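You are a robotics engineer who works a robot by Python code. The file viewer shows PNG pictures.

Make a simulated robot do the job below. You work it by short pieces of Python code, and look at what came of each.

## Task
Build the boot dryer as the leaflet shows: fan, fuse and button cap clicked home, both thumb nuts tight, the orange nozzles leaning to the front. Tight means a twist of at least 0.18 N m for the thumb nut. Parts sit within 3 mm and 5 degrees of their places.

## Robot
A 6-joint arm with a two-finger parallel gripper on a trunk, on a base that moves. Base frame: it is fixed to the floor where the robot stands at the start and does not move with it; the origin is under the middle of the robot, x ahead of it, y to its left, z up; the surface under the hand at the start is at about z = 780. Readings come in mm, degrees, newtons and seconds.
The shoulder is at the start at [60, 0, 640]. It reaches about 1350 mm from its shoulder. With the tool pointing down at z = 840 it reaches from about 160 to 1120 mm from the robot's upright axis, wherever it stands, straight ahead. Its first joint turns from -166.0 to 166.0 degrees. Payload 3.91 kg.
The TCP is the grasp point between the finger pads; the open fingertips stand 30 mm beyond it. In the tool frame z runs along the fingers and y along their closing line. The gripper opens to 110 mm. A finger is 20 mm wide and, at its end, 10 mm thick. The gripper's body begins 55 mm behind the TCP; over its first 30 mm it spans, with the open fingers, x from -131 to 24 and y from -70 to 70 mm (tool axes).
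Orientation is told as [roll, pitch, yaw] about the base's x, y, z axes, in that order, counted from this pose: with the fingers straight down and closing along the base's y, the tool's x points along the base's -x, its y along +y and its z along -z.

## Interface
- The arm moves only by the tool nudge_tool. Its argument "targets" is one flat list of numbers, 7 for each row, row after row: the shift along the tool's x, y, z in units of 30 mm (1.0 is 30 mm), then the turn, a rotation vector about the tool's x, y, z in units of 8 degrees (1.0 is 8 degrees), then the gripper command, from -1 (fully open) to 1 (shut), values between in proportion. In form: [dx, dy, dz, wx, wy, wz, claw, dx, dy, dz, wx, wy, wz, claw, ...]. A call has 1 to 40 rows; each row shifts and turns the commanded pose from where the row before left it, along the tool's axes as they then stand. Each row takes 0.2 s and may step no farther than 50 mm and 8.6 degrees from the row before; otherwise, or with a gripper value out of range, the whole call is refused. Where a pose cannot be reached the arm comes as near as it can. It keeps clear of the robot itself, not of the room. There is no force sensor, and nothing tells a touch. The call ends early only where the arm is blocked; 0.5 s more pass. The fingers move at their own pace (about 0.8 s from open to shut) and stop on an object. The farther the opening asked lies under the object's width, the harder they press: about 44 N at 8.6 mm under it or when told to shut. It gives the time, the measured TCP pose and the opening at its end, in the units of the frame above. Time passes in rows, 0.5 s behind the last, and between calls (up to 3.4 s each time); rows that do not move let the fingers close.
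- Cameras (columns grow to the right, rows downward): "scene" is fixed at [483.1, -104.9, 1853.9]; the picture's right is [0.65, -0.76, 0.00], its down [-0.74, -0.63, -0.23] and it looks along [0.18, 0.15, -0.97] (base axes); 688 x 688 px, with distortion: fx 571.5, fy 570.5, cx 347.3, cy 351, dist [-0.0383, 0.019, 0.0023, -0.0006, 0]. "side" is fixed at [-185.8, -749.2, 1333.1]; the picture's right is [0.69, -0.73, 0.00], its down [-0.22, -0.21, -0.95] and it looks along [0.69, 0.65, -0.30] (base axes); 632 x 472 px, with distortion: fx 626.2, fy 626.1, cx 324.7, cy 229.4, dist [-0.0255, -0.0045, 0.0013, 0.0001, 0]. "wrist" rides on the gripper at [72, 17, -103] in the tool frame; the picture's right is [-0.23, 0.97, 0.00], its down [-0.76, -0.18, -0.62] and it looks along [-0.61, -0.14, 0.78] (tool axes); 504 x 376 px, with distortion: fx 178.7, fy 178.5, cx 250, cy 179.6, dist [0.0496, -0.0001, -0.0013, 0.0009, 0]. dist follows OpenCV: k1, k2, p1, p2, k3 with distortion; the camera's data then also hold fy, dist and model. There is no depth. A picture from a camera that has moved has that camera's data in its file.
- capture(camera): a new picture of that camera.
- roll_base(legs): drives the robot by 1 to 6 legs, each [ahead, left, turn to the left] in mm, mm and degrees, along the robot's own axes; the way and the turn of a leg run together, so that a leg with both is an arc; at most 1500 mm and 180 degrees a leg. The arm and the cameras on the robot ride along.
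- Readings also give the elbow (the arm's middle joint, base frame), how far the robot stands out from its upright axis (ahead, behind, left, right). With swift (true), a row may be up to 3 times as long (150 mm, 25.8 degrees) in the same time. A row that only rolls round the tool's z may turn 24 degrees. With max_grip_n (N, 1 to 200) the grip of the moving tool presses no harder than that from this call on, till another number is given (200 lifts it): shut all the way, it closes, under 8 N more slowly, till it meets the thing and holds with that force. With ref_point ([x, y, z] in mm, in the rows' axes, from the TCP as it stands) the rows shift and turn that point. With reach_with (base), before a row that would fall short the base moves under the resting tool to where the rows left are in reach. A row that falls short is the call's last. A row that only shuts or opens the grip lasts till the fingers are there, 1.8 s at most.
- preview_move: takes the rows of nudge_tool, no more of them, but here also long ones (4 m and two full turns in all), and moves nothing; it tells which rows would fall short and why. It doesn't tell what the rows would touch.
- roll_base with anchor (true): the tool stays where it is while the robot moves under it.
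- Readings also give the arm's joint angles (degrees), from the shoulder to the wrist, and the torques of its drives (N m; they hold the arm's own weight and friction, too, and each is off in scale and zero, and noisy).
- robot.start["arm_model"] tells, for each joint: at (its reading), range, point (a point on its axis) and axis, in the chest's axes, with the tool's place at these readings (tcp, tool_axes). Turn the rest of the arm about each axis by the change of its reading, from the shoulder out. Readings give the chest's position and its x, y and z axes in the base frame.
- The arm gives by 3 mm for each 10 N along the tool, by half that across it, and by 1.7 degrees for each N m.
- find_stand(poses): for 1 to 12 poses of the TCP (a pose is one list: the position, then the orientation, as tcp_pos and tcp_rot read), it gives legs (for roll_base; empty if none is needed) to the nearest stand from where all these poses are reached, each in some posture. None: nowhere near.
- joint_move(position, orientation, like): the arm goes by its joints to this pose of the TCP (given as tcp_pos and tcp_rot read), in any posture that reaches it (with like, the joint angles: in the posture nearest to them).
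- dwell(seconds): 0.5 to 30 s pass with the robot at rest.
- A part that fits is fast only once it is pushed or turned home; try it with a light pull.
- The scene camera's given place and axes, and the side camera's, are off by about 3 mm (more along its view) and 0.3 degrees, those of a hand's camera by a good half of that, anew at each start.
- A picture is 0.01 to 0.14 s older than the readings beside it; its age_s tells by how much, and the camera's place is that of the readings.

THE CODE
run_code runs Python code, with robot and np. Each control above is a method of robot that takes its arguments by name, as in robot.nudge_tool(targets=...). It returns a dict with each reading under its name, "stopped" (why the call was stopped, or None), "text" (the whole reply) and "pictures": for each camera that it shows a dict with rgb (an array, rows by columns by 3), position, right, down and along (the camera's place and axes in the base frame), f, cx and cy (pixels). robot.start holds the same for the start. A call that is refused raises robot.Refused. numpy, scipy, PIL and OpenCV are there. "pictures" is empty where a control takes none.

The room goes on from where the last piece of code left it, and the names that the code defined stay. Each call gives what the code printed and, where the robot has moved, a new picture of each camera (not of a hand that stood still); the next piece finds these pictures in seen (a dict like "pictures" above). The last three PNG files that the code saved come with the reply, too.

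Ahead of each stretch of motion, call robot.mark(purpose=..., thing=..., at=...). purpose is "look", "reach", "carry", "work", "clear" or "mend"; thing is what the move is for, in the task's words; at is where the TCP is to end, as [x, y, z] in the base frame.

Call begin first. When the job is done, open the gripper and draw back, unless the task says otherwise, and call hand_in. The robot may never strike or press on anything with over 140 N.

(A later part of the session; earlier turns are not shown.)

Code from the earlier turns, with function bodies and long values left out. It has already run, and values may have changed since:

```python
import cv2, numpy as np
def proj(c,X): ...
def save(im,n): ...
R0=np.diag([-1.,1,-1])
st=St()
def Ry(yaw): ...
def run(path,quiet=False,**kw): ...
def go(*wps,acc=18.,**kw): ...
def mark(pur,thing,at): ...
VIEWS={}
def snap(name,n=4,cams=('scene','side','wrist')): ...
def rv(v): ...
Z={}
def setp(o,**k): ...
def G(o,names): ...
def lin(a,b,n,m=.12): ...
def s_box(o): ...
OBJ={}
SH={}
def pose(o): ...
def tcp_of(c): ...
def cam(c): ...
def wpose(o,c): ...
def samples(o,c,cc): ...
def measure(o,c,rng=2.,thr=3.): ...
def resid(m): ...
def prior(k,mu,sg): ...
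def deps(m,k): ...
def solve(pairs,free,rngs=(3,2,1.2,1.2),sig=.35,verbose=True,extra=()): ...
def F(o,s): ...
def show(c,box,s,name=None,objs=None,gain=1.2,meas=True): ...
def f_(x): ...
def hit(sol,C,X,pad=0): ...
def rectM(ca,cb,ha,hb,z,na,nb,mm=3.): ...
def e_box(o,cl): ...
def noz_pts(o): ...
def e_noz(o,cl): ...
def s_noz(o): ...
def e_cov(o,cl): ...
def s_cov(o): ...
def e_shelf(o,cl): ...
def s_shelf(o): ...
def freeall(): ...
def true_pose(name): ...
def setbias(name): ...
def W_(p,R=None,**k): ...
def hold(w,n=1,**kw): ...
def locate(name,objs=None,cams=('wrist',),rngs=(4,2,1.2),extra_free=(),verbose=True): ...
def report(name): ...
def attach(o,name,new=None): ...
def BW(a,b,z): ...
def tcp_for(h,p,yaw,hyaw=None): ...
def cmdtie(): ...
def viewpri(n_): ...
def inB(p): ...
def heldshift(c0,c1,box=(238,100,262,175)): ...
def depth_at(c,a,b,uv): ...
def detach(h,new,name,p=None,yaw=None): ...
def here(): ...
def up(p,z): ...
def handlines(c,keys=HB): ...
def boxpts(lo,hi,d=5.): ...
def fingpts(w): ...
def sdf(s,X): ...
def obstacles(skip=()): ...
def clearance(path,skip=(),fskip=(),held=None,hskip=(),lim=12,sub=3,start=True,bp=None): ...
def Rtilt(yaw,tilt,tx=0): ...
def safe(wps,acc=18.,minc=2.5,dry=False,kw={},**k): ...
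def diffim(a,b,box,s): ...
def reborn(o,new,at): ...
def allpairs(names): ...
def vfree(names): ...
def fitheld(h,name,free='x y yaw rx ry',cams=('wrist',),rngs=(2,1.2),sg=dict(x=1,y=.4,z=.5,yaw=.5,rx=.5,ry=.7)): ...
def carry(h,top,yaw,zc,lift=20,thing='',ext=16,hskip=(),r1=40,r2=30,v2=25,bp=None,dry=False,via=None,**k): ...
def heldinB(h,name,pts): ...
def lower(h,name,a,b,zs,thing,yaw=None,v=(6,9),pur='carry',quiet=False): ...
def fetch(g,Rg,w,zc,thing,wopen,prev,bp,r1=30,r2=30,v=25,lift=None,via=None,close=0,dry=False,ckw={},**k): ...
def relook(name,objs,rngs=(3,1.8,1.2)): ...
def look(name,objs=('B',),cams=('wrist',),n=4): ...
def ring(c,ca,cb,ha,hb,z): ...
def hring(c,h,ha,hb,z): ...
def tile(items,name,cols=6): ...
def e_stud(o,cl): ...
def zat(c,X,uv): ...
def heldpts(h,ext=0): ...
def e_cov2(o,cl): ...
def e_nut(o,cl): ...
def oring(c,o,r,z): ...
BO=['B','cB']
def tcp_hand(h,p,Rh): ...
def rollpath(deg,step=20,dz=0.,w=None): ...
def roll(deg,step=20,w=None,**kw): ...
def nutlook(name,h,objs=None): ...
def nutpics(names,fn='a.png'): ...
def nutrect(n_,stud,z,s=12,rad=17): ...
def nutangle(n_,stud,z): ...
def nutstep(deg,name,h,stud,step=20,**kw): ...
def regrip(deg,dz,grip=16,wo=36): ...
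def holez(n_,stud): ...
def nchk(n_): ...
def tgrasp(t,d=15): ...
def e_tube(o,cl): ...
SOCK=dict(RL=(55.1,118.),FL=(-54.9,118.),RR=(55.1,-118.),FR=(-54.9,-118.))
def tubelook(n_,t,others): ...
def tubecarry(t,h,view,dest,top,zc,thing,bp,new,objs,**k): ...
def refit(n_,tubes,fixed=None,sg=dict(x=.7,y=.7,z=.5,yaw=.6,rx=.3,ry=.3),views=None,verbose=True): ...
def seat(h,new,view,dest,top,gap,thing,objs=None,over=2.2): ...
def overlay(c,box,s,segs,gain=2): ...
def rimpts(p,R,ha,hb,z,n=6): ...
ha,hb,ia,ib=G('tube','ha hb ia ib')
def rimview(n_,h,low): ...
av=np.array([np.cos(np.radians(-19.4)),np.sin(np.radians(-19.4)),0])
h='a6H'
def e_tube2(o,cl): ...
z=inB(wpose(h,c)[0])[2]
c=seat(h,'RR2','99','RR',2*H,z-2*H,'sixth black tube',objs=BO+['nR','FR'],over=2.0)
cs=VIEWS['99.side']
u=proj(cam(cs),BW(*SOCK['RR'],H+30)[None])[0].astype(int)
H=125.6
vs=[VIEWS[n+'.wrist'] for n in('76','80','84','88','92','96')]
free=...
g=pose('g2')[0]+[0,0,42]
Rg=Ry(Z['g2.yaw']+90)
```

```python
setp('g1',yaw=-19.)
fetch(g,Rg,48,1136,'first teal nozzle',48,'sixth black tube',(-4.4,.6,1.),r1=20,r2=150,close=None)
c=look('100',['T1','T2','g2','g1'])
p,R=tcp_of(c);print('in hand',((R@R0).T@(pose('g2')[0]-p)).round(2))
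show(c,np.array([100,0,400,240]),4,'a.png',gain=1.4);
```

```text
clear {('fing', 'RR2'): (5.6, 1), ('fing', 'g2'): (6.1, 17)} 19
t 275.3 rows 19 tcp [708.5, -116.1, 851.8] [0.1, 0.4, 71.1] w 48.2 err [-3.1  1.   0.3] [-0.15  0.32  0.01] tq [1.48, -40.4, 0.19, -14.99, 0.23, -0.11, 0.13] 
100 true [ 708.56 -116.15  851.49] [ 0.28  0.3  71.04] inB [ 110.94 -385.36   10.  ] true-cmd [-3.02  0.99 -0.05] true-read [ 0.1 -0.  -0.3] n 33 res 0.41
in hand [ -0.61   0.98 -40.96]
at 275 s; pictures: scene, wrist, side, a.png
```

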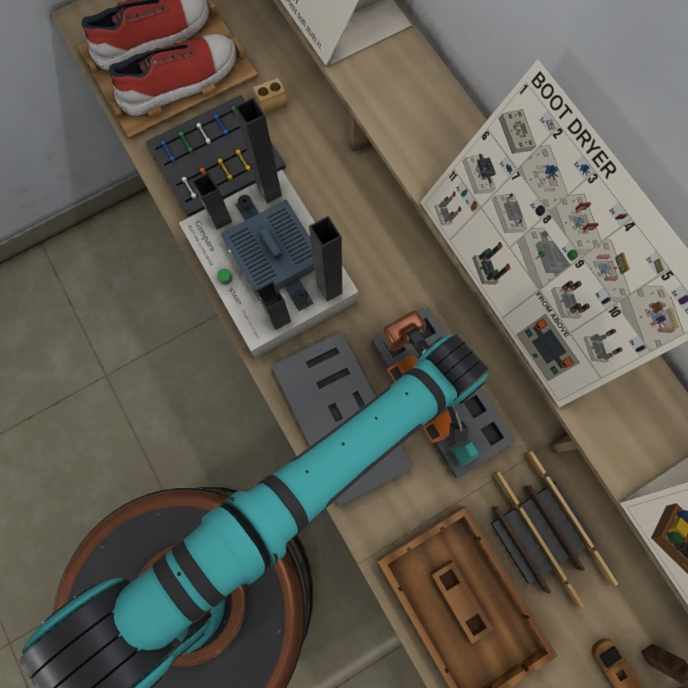

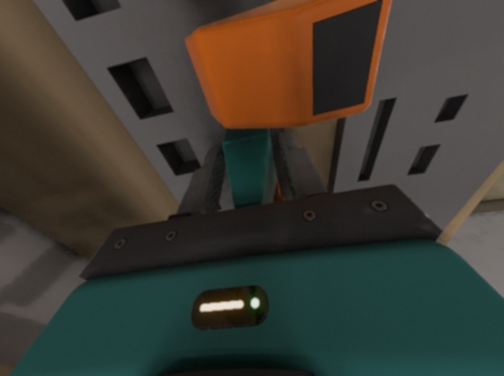

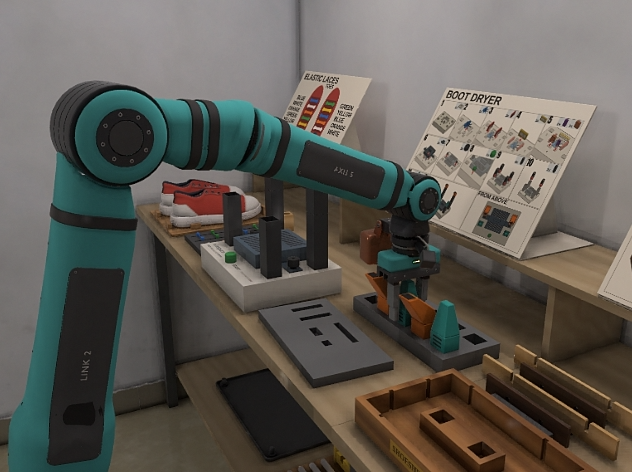

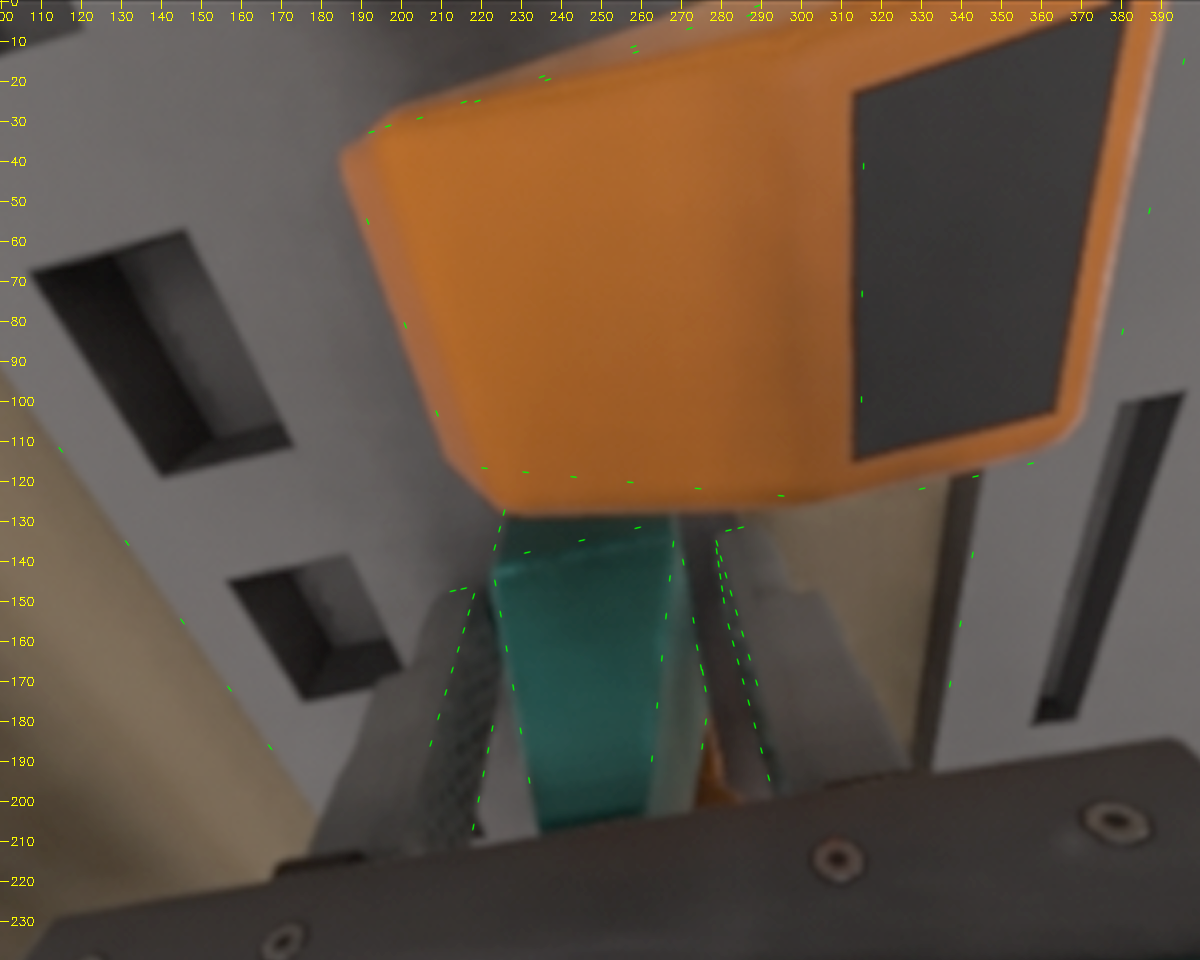

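```python
hold(0);h='gH'
attach('g2','100',h);setp(h,y=0.3,rx=0,ry=-.2,yaw=-89.95)
st.bp=np.array([-3.2,1.,.3]);st.bR=rv((-.1,.25,0))
Rh=Ry(70.9)
args=dict(lift=28,thing='first teal nozzle',ext=24,hskip=('T2',),bp=np.array([-1.9,1.4,.8]),r1=75,r2=15,via=[(BW(-58,-250,1052-841.5),Rh,70)])
path=carry(h,BW(*SOCK['FL'],H+31),Z['B.yaw'],1052,dry=True,**args)
for q,R,w in path:print(inB(q).round(0),end=' ')
print(clearance(path,lim=30,held=heldpts(h,24),hskip=('T2',)))
```

```text
t 276.0 rows 1 tcp [708.3, -115.9, 851.9] [0.1, 0.4, 71.1] w 32.8 err [-3.3  1.2  0.4] [-0.15  0.32  0.01] tq [1.54, -41.15, 0.04, -14.77, 0.19, -0.12, 0.05] 
gH in hand [ -0.61   0.98 -40.96] -90.15 [ 0.3  -0.28  0.  ]
clear {('held', 'FL'): (6.9, 20), ('held', 'table'): (9.6, 0)}
[ 114. -385.   18.] [ 114. -385.   31.] [ 114. -385.   47.] [ 114. -385.   77.] [ 114. -385.  120.] [ 111. -383.  164.] [  92. -368.  199.] [  59. -342.  210.] [  25. -314.  210.] [ -10. -287.  210.] [ -37. -253.  210.] [ -52. -212.  210.] [ -55. -168.  210.] [ -55. -124.  210.] [-54. -80. 210.] [-54. -36. 210.] [-53.   8. 210.] [-53.  52. 210.] [-52.  93. 210.] [-52. 116. 205.] [-52. 118. 197.] {('held', 'FL'): (6.4, 20), ('held', 'table'): (9.1, 0), ('brown', 'o2'): (13.8, 0), ('fing', 'T2'): (14.1, 0), ('held', 'o2'): (16.1, 0), ('held', 'o1'): (16.2, 2), ('body', 'o2'): (17.9, 0), ('pod', 'o2'): (18.7, 0), ('held', 'FR'): (19.3, 14), ('body', 'o1'): (19.4, 0), ('brown', 'RR2'): (25.2, 9), ('fing', 'o2'): (25.7, 0), ('fing', 'o1'): (27.4, 0)}
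at 276 s; pictures: scene, wrist, side
```

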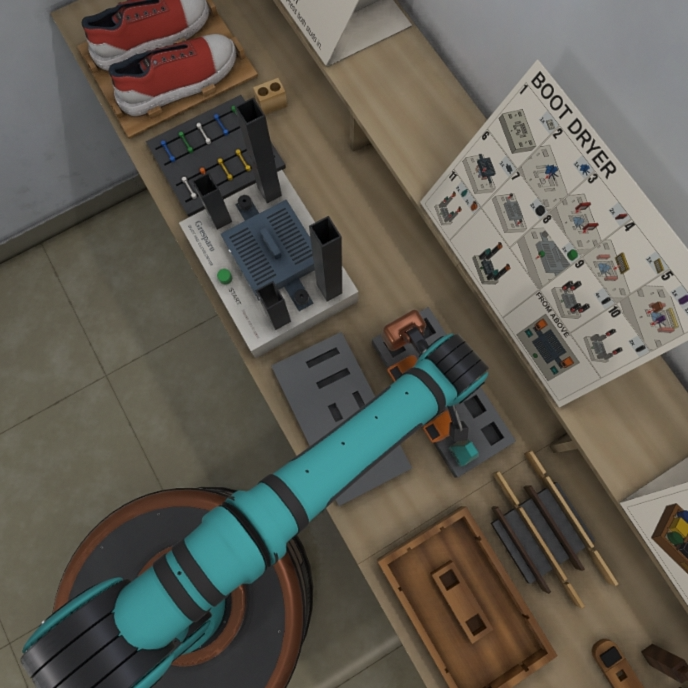

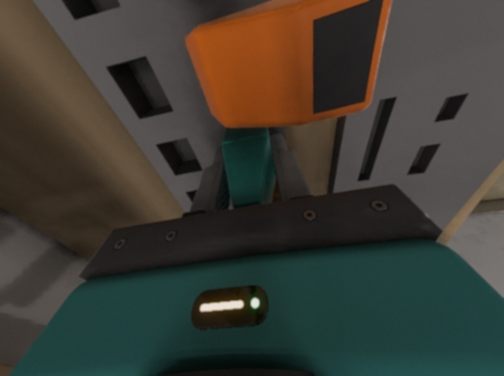

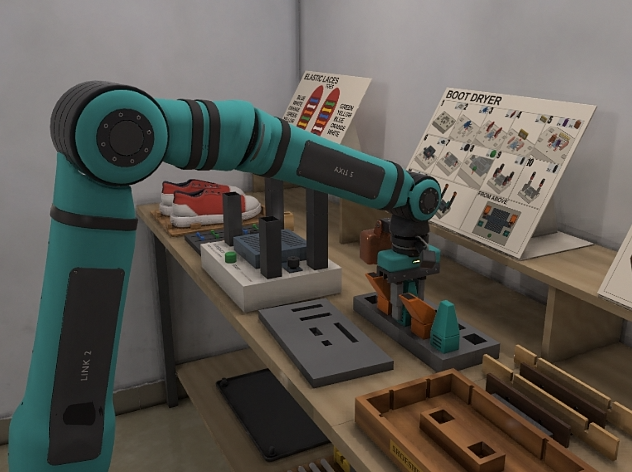

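```python
args['via']=[(BW(-60,-275,1052-841.5),Rh,70)]
carry(h,BW(*SOCK['FL'],H+31),Z['B.yaw'],1052,**args)
c=look('101',BO+['nL'],cams=('wrist','side'))
refit('101',['FL','RL','RL2'],fixed=BO+['nL']);heldinB(h,'101',[(0,0,0),(0,0,-24)])
show(c,np.array([190,60,320,215]),7,'a.png',gain=1.5);
cs=VIEWS['101.side'];u=proj(cam(cs),BW(*SOCK['FL'],H+30)[None])[0].astype(int);show(cs,np.array([u[0]-45,u[1]-60,u[0]+45,u[1]+30]),10,'b.png',gain=1.5);
```

```text
clear {('held', 'FL'): (6.9, 20), ('held', 'table'): (9.6, 0)}
t 281.5 rows 21 tcp [717.9, 412.6, 1038.3] [0.0, 0.0, 70.5] w 32.8 err [-1.2 -0.2  0. ] [-0.17  0.06 -0.34] tq [1.03, -53.39, 0.18, -16.18, 0.1, -0.26, 0.03] 
101 true [ 718.02  414.01 1038.92] [ 0.16 -0.08 70.6 ] inB [-53.66 118.69 197.43] true-cmd [-1.12  1.22  0.67] true-read [0.1 1.4 0.6] n 93 res 0.35
{'101.wrist': (204, 0.23)}
v101 x=-0.24(0.32) y=1.17(0.30) z=0.88(0.26) rx=0.19(0.08) ry=0.04(0.09) rz=0.08(0.08)
FL x=715.99(0.28) y=413.52(0.26) z=967.05(0.47) yaw=-18.95(0.42) rx=-0.00(0.22) ry=-0.01(0.15)
RL x=822.02(0.49) y=377.98(0.23) z=967.10(0.50) yaw=-18.93(0.26) rx=0.03(0.18) ry=-0.25(0.26)
RL2 x=821.54(0.48) y=378.05(0.35) z=1092.47(0.27) yaw=-18.90(0.28) rx=0.26(0.14) ry=-0.47(0.23)
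FL top [-55.41 117.56 125.56] foot [-5.5390e+01  1.1755e+02 -4.0000e-02] yaw 0.16
RL top [ 56.41 118.69 125.6 ] foot [ 56.95 118.77   0.  ] yaw 0.18
RL2 top [ 55.93 118.6  250.97] foot [ 56.96 119.16 125.38] yaw 0.21
tcp [-53.91 118.35 197.68] true-cmd [-1.47  0.98  0.92]
gH in base: [[-54.29, 117.86, 156.72], [-54.25, 117.93, 132.72]] rot [ 0.16 -0.1  -0.27]
at 282 s; pictures: scene, wrist, side, a.png, b.png
```

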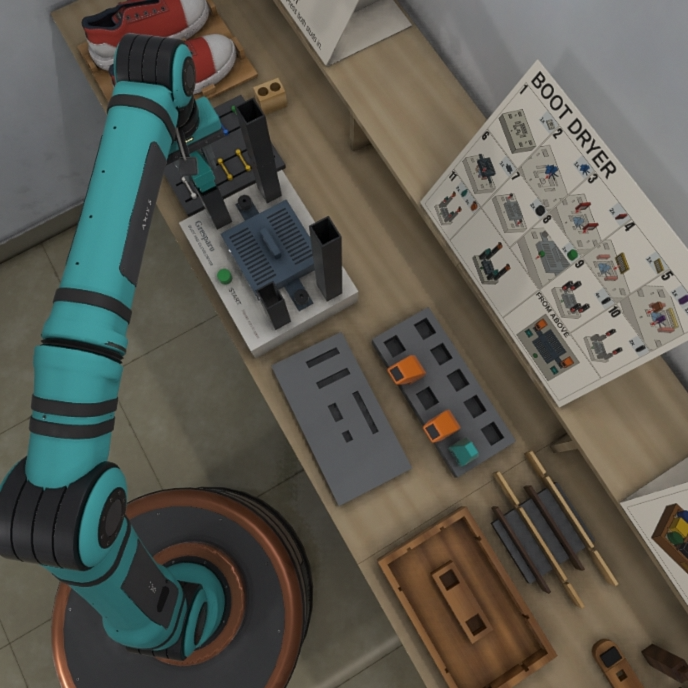

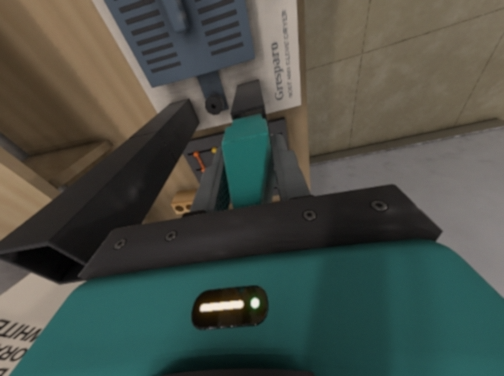

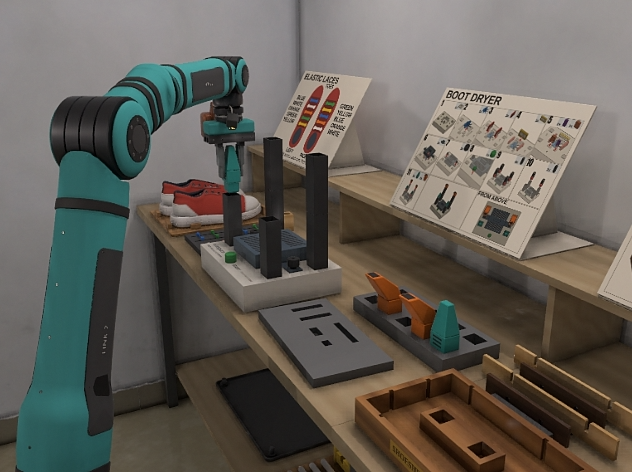

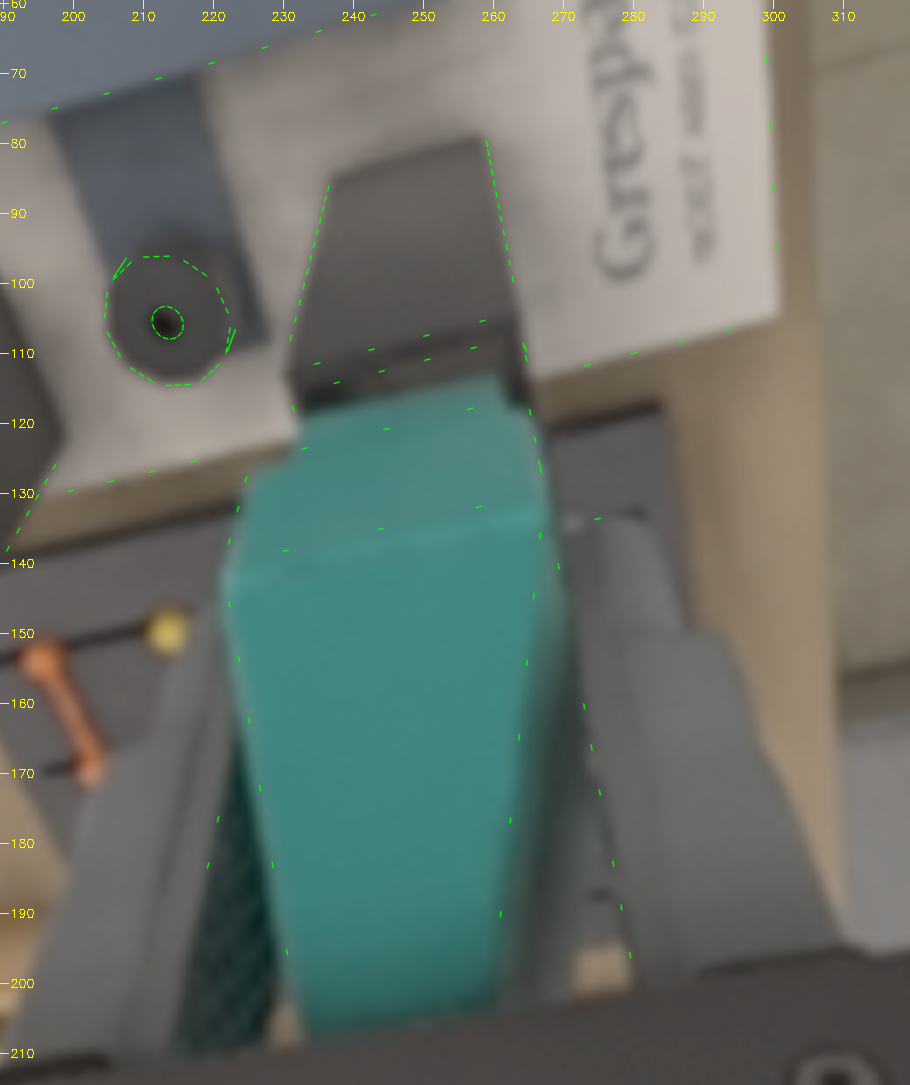

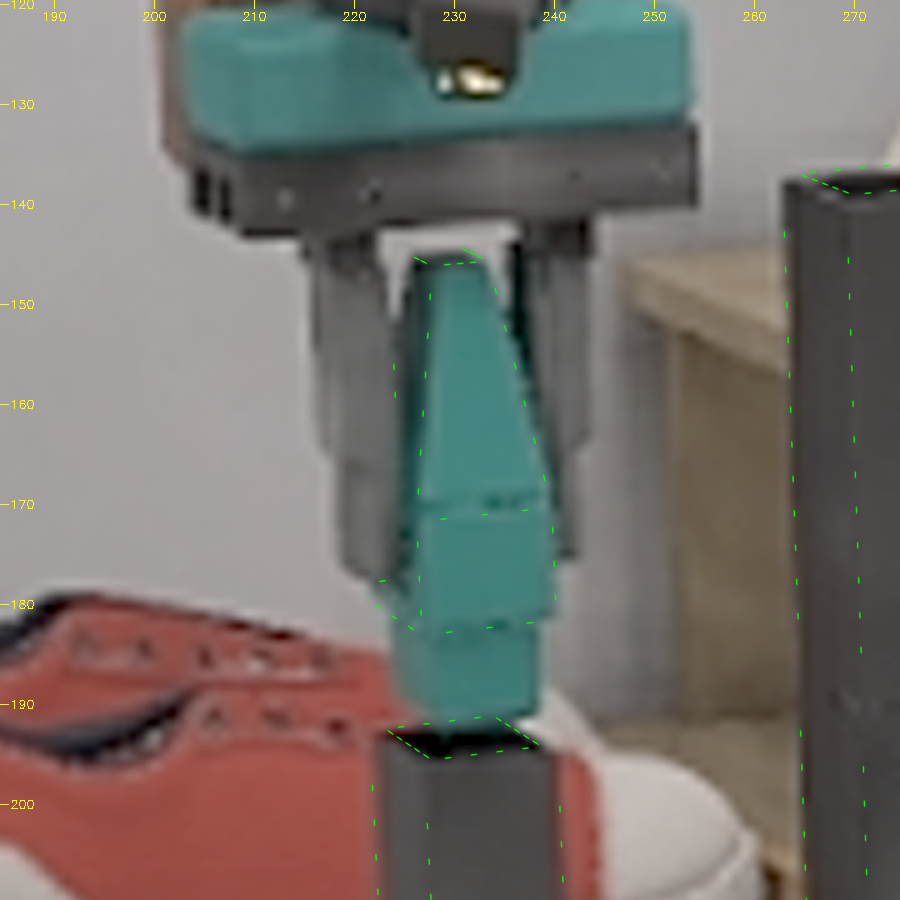

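```python
Z['teal.hb']=19.9;Z['teal.h1']=30.;Z['teal.ha']=16.6
def e_nozH(o,cl):
    A,B_,C=noz_pts(o);E=[]
    for i in range(4):
        E+=[lin(A[i],B_[i],4,.15),lin(B_[i],C[i],6,.12)]
    ha,hb=G(SH[o],'ha hb')
    for s in(-1,1):
        for t in(-1,1):E+=[lin((s*ha,t*hb,0),(s*(ha-4),t*hb,0),2,.35)]
    return E
OBJ[h]=(e_nozH,s_noz)
fitheld(h,'101','x y yaw rx ry',sg=dict(x=.7,y=.3,z=.5,yaw=.4,rx=.3,ry=.4));heldinB(h,'101',[(0,0,0),(0,0,-24)])
def nozview(n_,h,low,box=(218,98,274,134),s=17):
    c=VIEWS[n_+'.wrist'];p,R=wpose(h,c);segs=[(rimpts(p,R,16.6,19.9,0),(255,0,255)),(rimpts(p,R,13.3,16.4,-23.5),(0,0,255))]
    if low:q,Q=pose(low);segs+=[(rimpts(q,Q,ha,hb,0),(255,0,0)),(rimpts(q,Q,ia,ib,0),(255,255,0))]
    return overlay(c,box,s,segs)
save(nozview('101',h,'FL'),'a.png')
```

```text
{'101.wrist': (18, 0.5)}
gH x=-0.30(0.28) y=0.16(0.20) yaw=-89.98(0.37) rx=-0.08(0.29) ry=-0.08(0.20)
gH in base: [[-54.14, 118.17, 156.72], [-54.15, 118.21, 132.72]] rot [ 0.09  0.02 -0.3 ]
at 282 s; pictures: a.png
```

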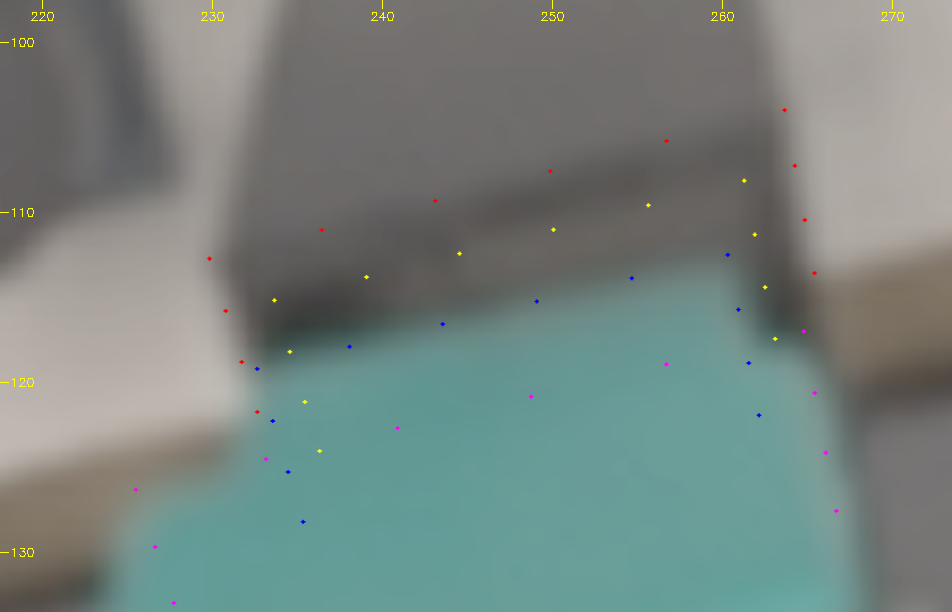

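```python
lower(h,'101',-55.3,117.7,[H+26,H+14],'first teal nozzle',v=(5,6))
c=look('102',BO+['nL','RL','RL2']);heldinB(h,'102',[(0,0,0)])
save(nozview('102',h,'FL'),'a.png')
```

```text
bias [-1.47  0.98  0.92] [ 0.02  0.1  -0.27]
t 282.7 rows 4 tcp [715.5, 413.0, 1023.0] [0.2, 0.0, 71.1] w 32.8 err [-2.4  0.2  1.9] [-0.01  0.24 -0.04] tq [1.9, -54.58, -0.24, -16.35, 0.28, -0.28, -0.07] 
102 true [ 715.94  414.4  1022.89] [ 0.1  -0.13 71.13] inB [-55.75 118.38 181.4 ] true-cmd [-1.96  1.61  1.76] true-read [ 0.4  1.4 -0.1] n 160 res 0.19
gH in base: [[-55.98, 118.17, 140.44]] rot [0.05 0.02 0.25]
at 283 s; pictures: scene, wrist, side, a.png
```

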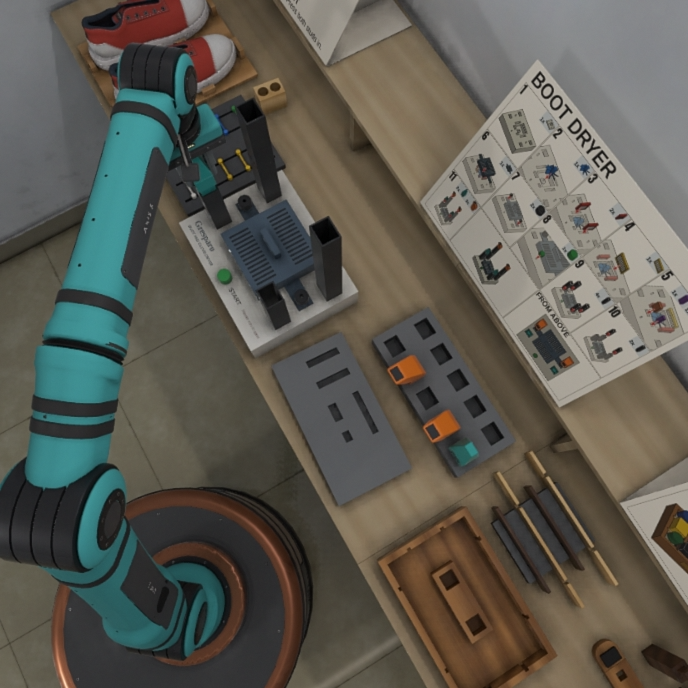

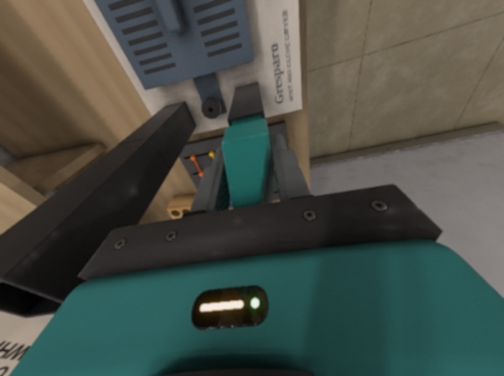

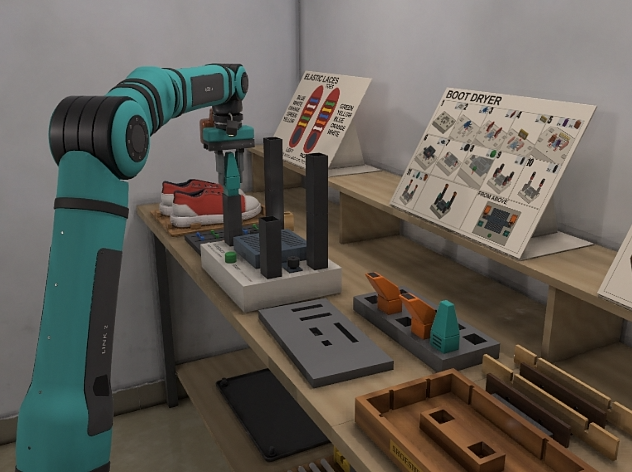

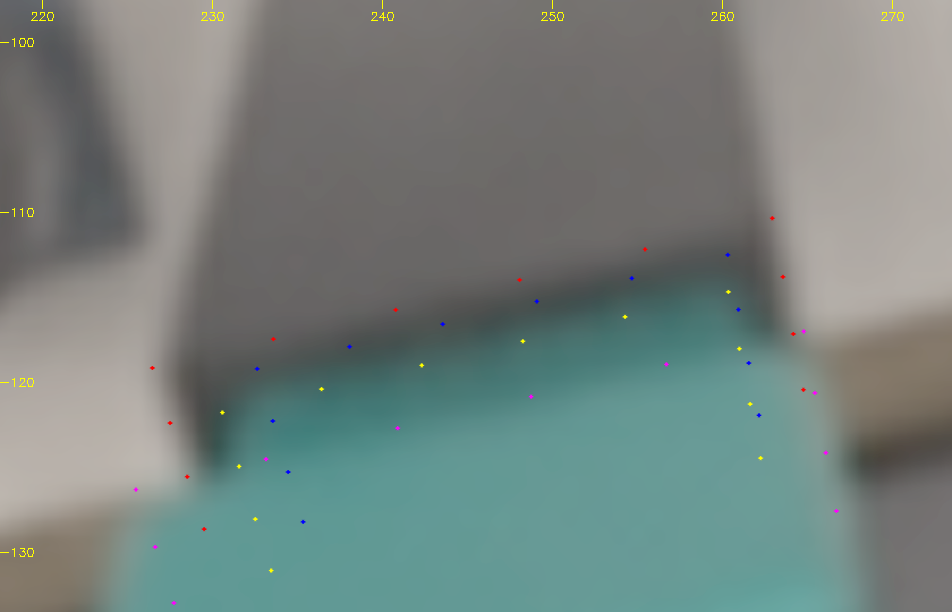

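```python
def seatN(h,view,level,thing,objs,over=2.2):
    z=inB(wpose(h,c)[0])[2];gap=z-level
    mark('carry',thing,here()-[0,0,gap]);go(dict(p=st.p+[0,0,-gap-over],v=6))
    c2=look(view,objs);heldinB(h,view,[(0,0,0),(0,0,80)]);return c2
c=seatN(h,'103',H,'first teal nozzle',BO+['nL','RL','RL2'])
save(nozview('103',h,'FL'),'a.png')
z=inB(wpose(h,c)[0])[2];print(z)
```

```text
t 283.8 rows 4 tcp [715.2, 414.2, 1007.4] [0.0, 0.0, 71.0] w 32.8 err [-2.7  1.4  3.3] [-0.07  0.05 -0.14] tq [0.67, -46.98, -0.15, -14.03, 0.24, -0.03, 0.07] 
103 true [ 715.44  413.57 1007.62] [-2.000e-02 -6.000e-02  7.108e+01] inB [-55.95 117.43 166.12] true-cmd [-2.45  0.77  3.53] true-read [ 0.2 -0.6  0.2] n 153 res 0.23
gH in base: [[-56.09, 117.17, 125.17], [-56.22, 117.19, 205.17]] rot [-0.02 -0.09  0.21]
125.16660161630057
at 284 s; pictures: scene, wrist, side, a.png
```

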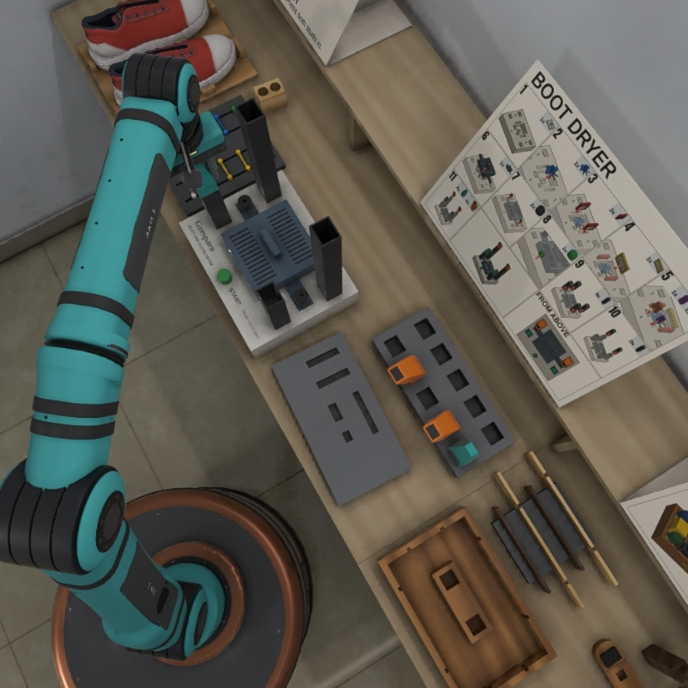

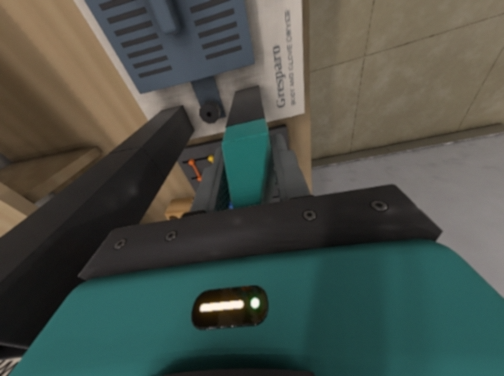

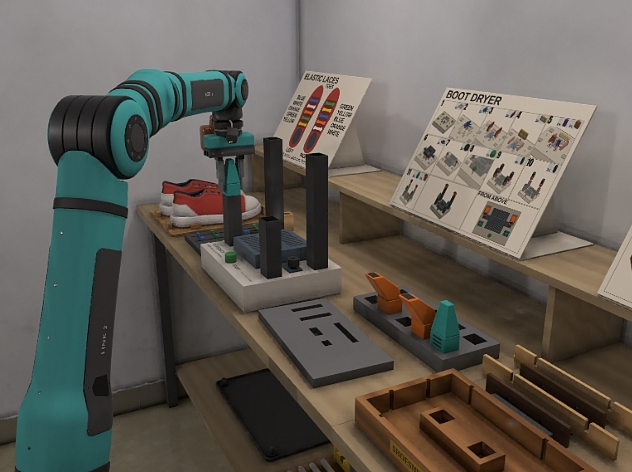

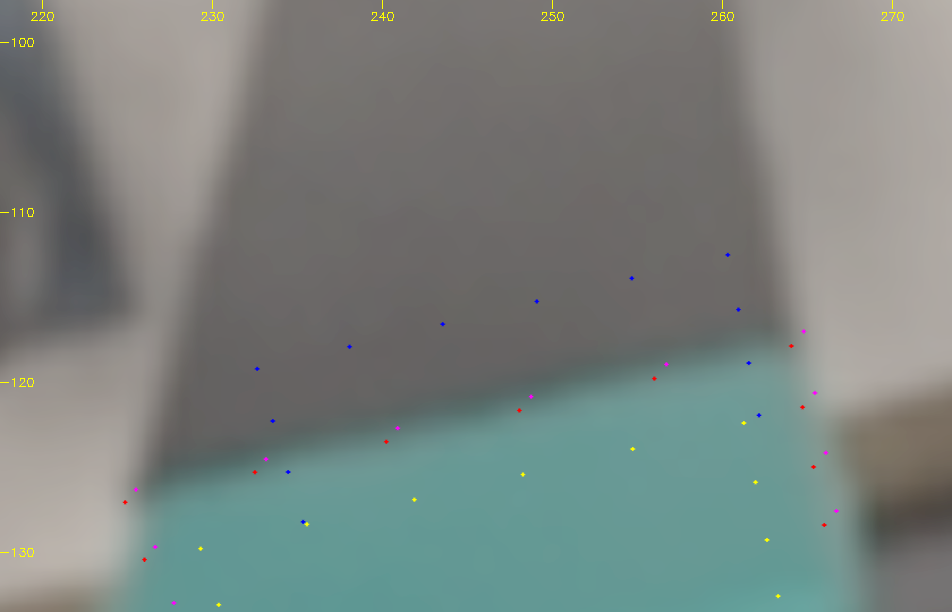

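```python
detach(h,'gL','103',p=BW(-55.7,117.4,H),yaw=Z['B.yaw']);OBJ['gL']=(e_noz,s_noz)
st.bp=np.array([-2.4,.8,1.2]);st.bR=rv((-.05,.15,-.1))
g=pose('g1')[0]+[0,0,42];Rg=Ry(Z['g1.yaw']+90)
a_=dict(r1=30,r2=100,via=[(BW(-60,-275,1062-841.5),Rh,70)],close=None)
path=fetch(g,Rg,48,1062,'second teal nozzle',48,'first teal nozzle',(-4.,.4,.3),dry=True,lim=25,**a_)
fetch(g,Rg,48,1062,'second teal nozzle',48,'first teal nozzle',(-4.,.4,.3),**a_)
c=look('104',['T1','T2','g1'])
p,R=tcp_of(c);print('in hand',((R@R0).T@(pose('g1')[0]-p)).round(2))
show(c,np.array([100,0,400,240]),4,'a.png',gain=1.4);
```

```text
clear {('fing', 'gL'): (4.9, 0), ('fing', 'g1'): (6.2, 25), ('body', 'gL'): (10.2, 0), ('fing', 'FL'): (11.5, 0), ('body', 'g1'): (12.1, 25), ('fing', 'T2'): (12.2, 25), ('brown', 'o1'): (13.2, 25), ('pod', 'gL'): (13.5, 0), ('pod', 'g1'): (14.7, 25), ('pod', 'o1'): (17.3, 25), ('body', 'o1'): (18.7, 25)} 26
clear {('fing', 'gL'): (4.9, 0), ('fing', 'g1'): (6.2, 25), ('body', 'gL'): (10.2, 0), ('fing', 'FL'): (11.5, 0)} 26
t 290.7 rows 26 tcp [668.0, -225.2, 852.6] [0.1, 0.0, 71.0] w 48.0 err [-5.   1.1  0.4] [-0.02  0.24 -0.1 ] tq [1.11, -39.5, 0.29, -14.27, 0.26, -0.16, 0.03] 
104 true [ 667.61 -224.8   852.32] [1.800e-01 6.000e-02 7.095e+01] inB [ 107.81 -501.43   10.83] true-cmd [-5.39  1.48  0.08] true-read [-0.4  0.4 -0.3] n 73 res 0.24
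in hand [ -0.52  -1.79 -41.77]
at 291 s; pictures: scene, wrist, side, a.png
```

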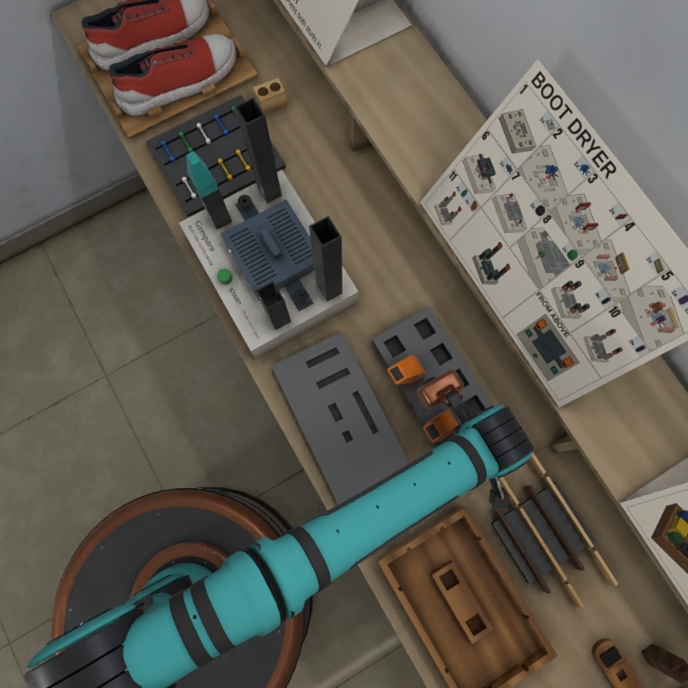

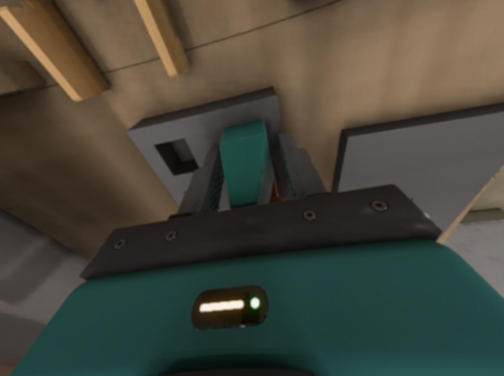

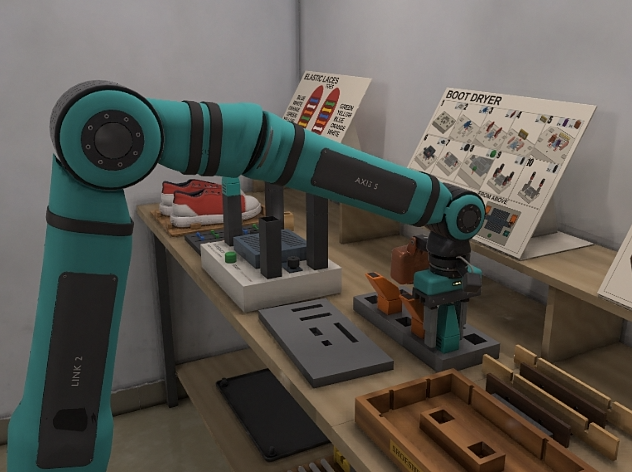

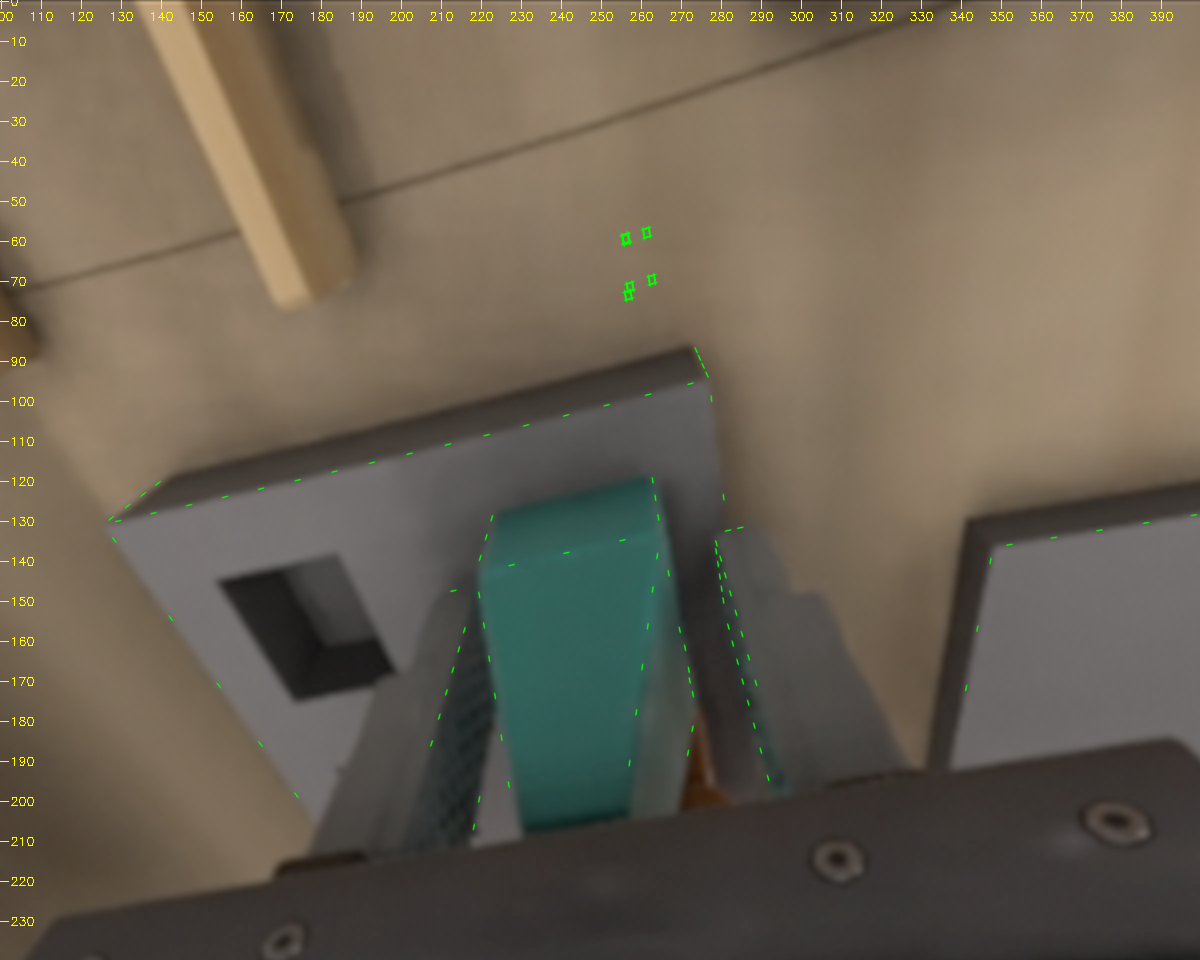

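```python
run([(st.p+1.6*av,st.R.copy(),0)],quiet=True);print(st.last['width'])
h='g1H';attach('g1','104',h);setp(h,y=0.2,rx=0,ry=-.1,yaw=-89.95);OBJ[h]=(e_nozH,s_noz)
st.bp=np.array([-5.,1.3,.3]);st.bR=rv((0,.25,-.1))
args=dict(lift=28,thing='second teal nozzle',ext=24,hskip=('T2',),bp=np.array([-2.3,1.3,.8]),r1=75,r2=15,via=[(BW(-56,-290,1052-841.5),Rh,90)])
path=carry(h,BW(*SOCK['FR'],H+31),Z['B.yaw'],1052,dry=True,lim=35,**args)
carry(h,BW(*SOCK['FR'],H+31),Z['B.yaw'],1052,**args)
c=look('105',BO+['nR','T1'],cams=('wrist','side'))
refit('105',['FR','RR','RR2'],fixed=BO+['nR','T1'])
fitheld(h,'105','x y yaw rx ry',sg=dict(x=.7,y=.3,z=.5,yaw=.4,rx=.3,ry=.4));heldinB(h,'105',[(0,0,0),(0,0,-24)])
save(nozview('105',h,'FR'),'a.png')
cs=VIEWS['105.side'];u=proj(cam(cs),BW(*SOCK['FR'],H+30)[None])[0].astype(int);show(cs,np.array([u[0]-45,u[1]-60,u[0]+45,u[1]+30]),10,'b.png',gain=1.5);
```

```text
33.2
g1H in hand [ -0.52  -1.79 -41.77] -89.95 [ 0.06 -0.18  0.  ]
clear {('held', 'FR'): (6.9, 17), ('held', 'table'): (9.5, 0), ('brown', 'o1'): (14.8, 0), ('fing', 'T2'): (15.3, 0), ('held', 'o1'): (15.7, 1), ('body', 'o1'): (18.0, 0), ('pod', 'o1'): (21.6, 0), ('brown', 'o2'): (25.0, 0), ('fing', 'o1'): (25.2, 0)}
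clear {('held', 'FR'): (6.9, 17), ('held', 'table'): (9.5, 0)}
t 296.4 rows 18 tcp [637.6, 192.2, 1040.2] [0.0, -0.2, 70.6] w 33.2 err [-4.5  2.3  1.1] [ 0.16  0.09 -0.34] tq [1.73, -33.83, -0.06, -15.43, 0.24, -0.27, -0.11] 
105 true [ 638.95  192.71 1040.75] [-3.000e-02  2.000e-02  7.062e+01] inB [ -55.93 -116.3   199.25] true-cmd [-3.15  2.84  1.68] true-read [1.4 0.5 0.5] n 101 res 0.30
{'105.wrist': (213, 0.19)}
v105 x=0.83(0.33) y=0.39(0.29) z=1.02(0.29) rx=-0.18(0.08) ry=-0.05(0.09) rz=-0.03(0.06)
FR x=638.67(0.30) y=190.88(0.27) z=967.04(0.48) yaw=-19.74(0.42) rx=-0.03(0.22) ry=-0.22(0.16)
RR x=744.54(0.49) y=154.56(0.24) z=967.10(0.50) yaw=-19.09(0.33) rx=-0.01(0.18) ry=-0.27(0.25)
RR2 x=743.43(0.45) y=154.80(0.35) z=1092.35(0.30) yaw=-19.27(0.29) rx=-0.21(0.12) ry=-0.20(0.14)
FR top [ -55.59 -118.12  125.55] foot [-5.5120e+01 -1.1819e+02 -5.0000e-02] yaw -0.63
RR top [  56.33 -117.79  125.6 ] foot [  56.93 -117.81    0.  ] yaw 0.02
RR2 top [  55.2  -117.92  250.85] foot [  55.63 -118.39  125.25] yaw -0.17
tcp [ -56.39 -116.58  199.72] true-cmd [-3.67  2.72  2.15]
{'105.wrist': (17, 0.36)}
g1H x=-0.36(0.25) y=-0.02(0.17) yaw=-89.86(0.36) rx=-0.02(0.30) ry=-0.04(0.17)
g1H in base: [[-56.29, -116.91, 157.95], [-56.23, -116.9, 133.95]] rot [ 0.03 -0.14 -0.18]
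at 296 s; pictures: scene, wrist, side, a.png, b.png
```

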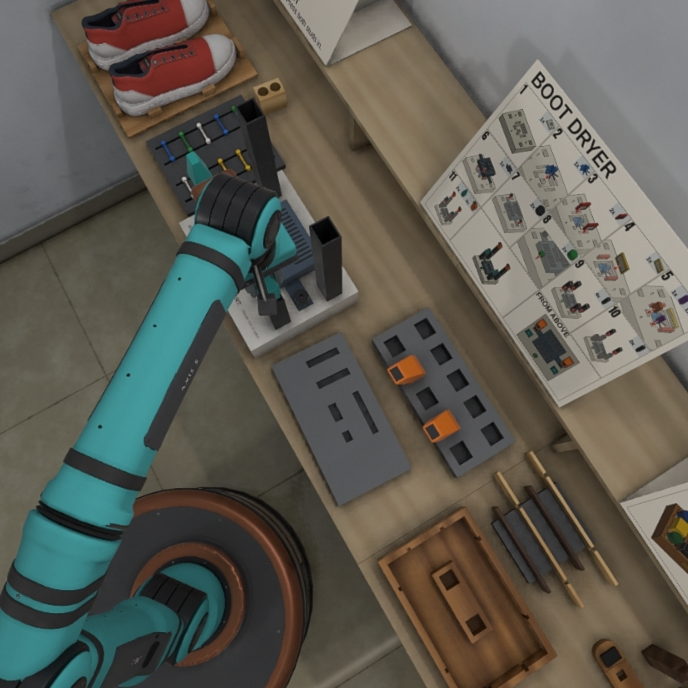

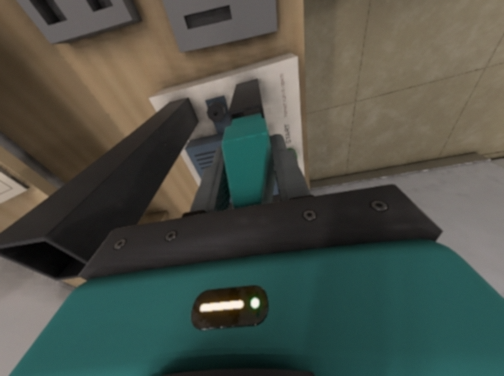

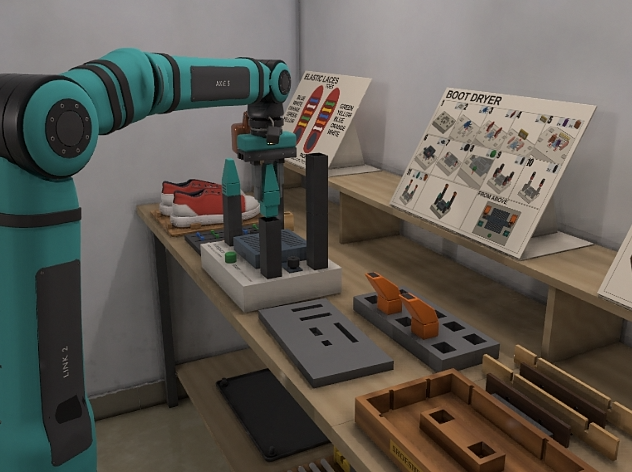

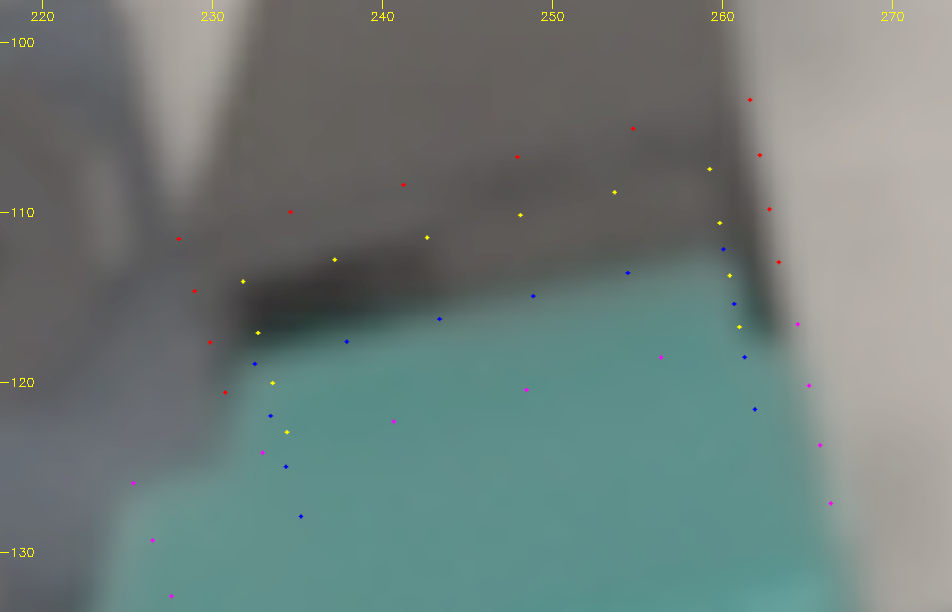

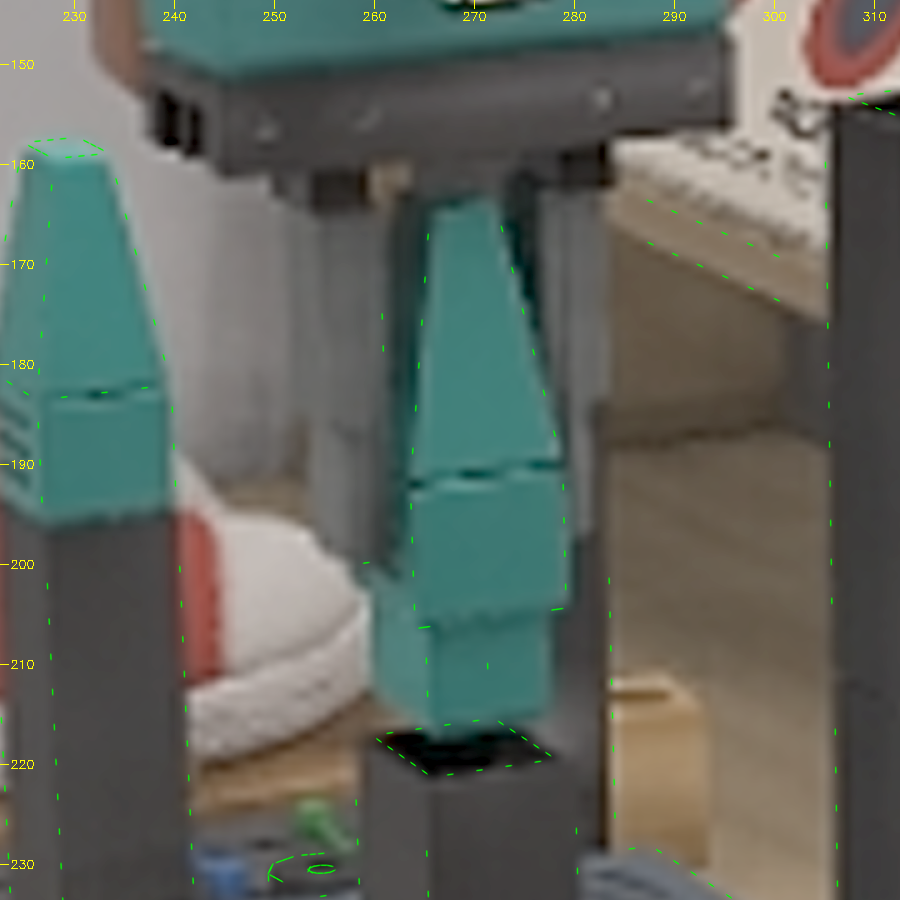

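```python
lower(h,'105',-55.5,-118.1,[H+26,H+14],'second teal nozzle',v=(5,6),yaw=Z['B.yaw']-.25)
objs=BO+['nR','RR','RR2','T1']
c=look('106',objs);heldinB(h,'106',[(0,0,0)])
z=inB(wpose(h,c)[0])[2]
if abs(z-H-14)<1.6:
    c=seatN(h,'107',H,'second teal nozzle',objs)
    save(np.vstack([nozview('106',h,'FR'),nozview('107',h,'FR')]),'a.png')
else: save(nozview('106',h,'FR'),'a.png')
```

```text
bias [-3.67  2.72  2.15] [-0.02  0.04 -0.37]
t 297.6 rows 4 tcp [638.7, 190.6, 1023.3] [-0.1, -0.2, 70.6] w 33.2 err [-3.9  2.1  2.6] [ 0.1  -0.15 -0.28] tq [1.71, -32.39, 0.53, -15.29, 0.39, -0.41, 0.03] 
106 true [ 639.2   190.7  1023.45] [-1.400e-01 -5.000e-02  7.058e+01] inB [ -55.04 -118.12  181.96] true-cmd [-3.36  2.23  2.74] true-read [0.5 0.1 0.2] n 165 res 0.25
g1H in base: [[-54.92, -118.44, 140.19]] rot [ 0.03 -0.17 -0.18]
t 298.7 rows 4 tcp [639.1, 191.3, 1007.9] [0.0, -0.1, 70.6] w 33.2 err [-3.5  2.8  4. ] [ 0.04 -0.02 -0.28] tq [1.71, -28.38, 0.03, -12.36, 0.25, -0.12, 0.06] 
107 true [ 638.93  191.23 1008.4 ] [-4.000e-02  2.000e-02  7.056e+01] inB [ -55.47 -117.71  166.9 ] true-cmd [-3.63  2.76  4.47] true-read [-0.2 -0.1  0.5] n 159 res 0.25
g1H in base: [[-55.42, -118.08, 125.13], [-55.52, -118.03, 205.13]] rot [-0.04 -0.07 -0.19]
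at 299 s; pictures: scene, wrist, side, a.png
```

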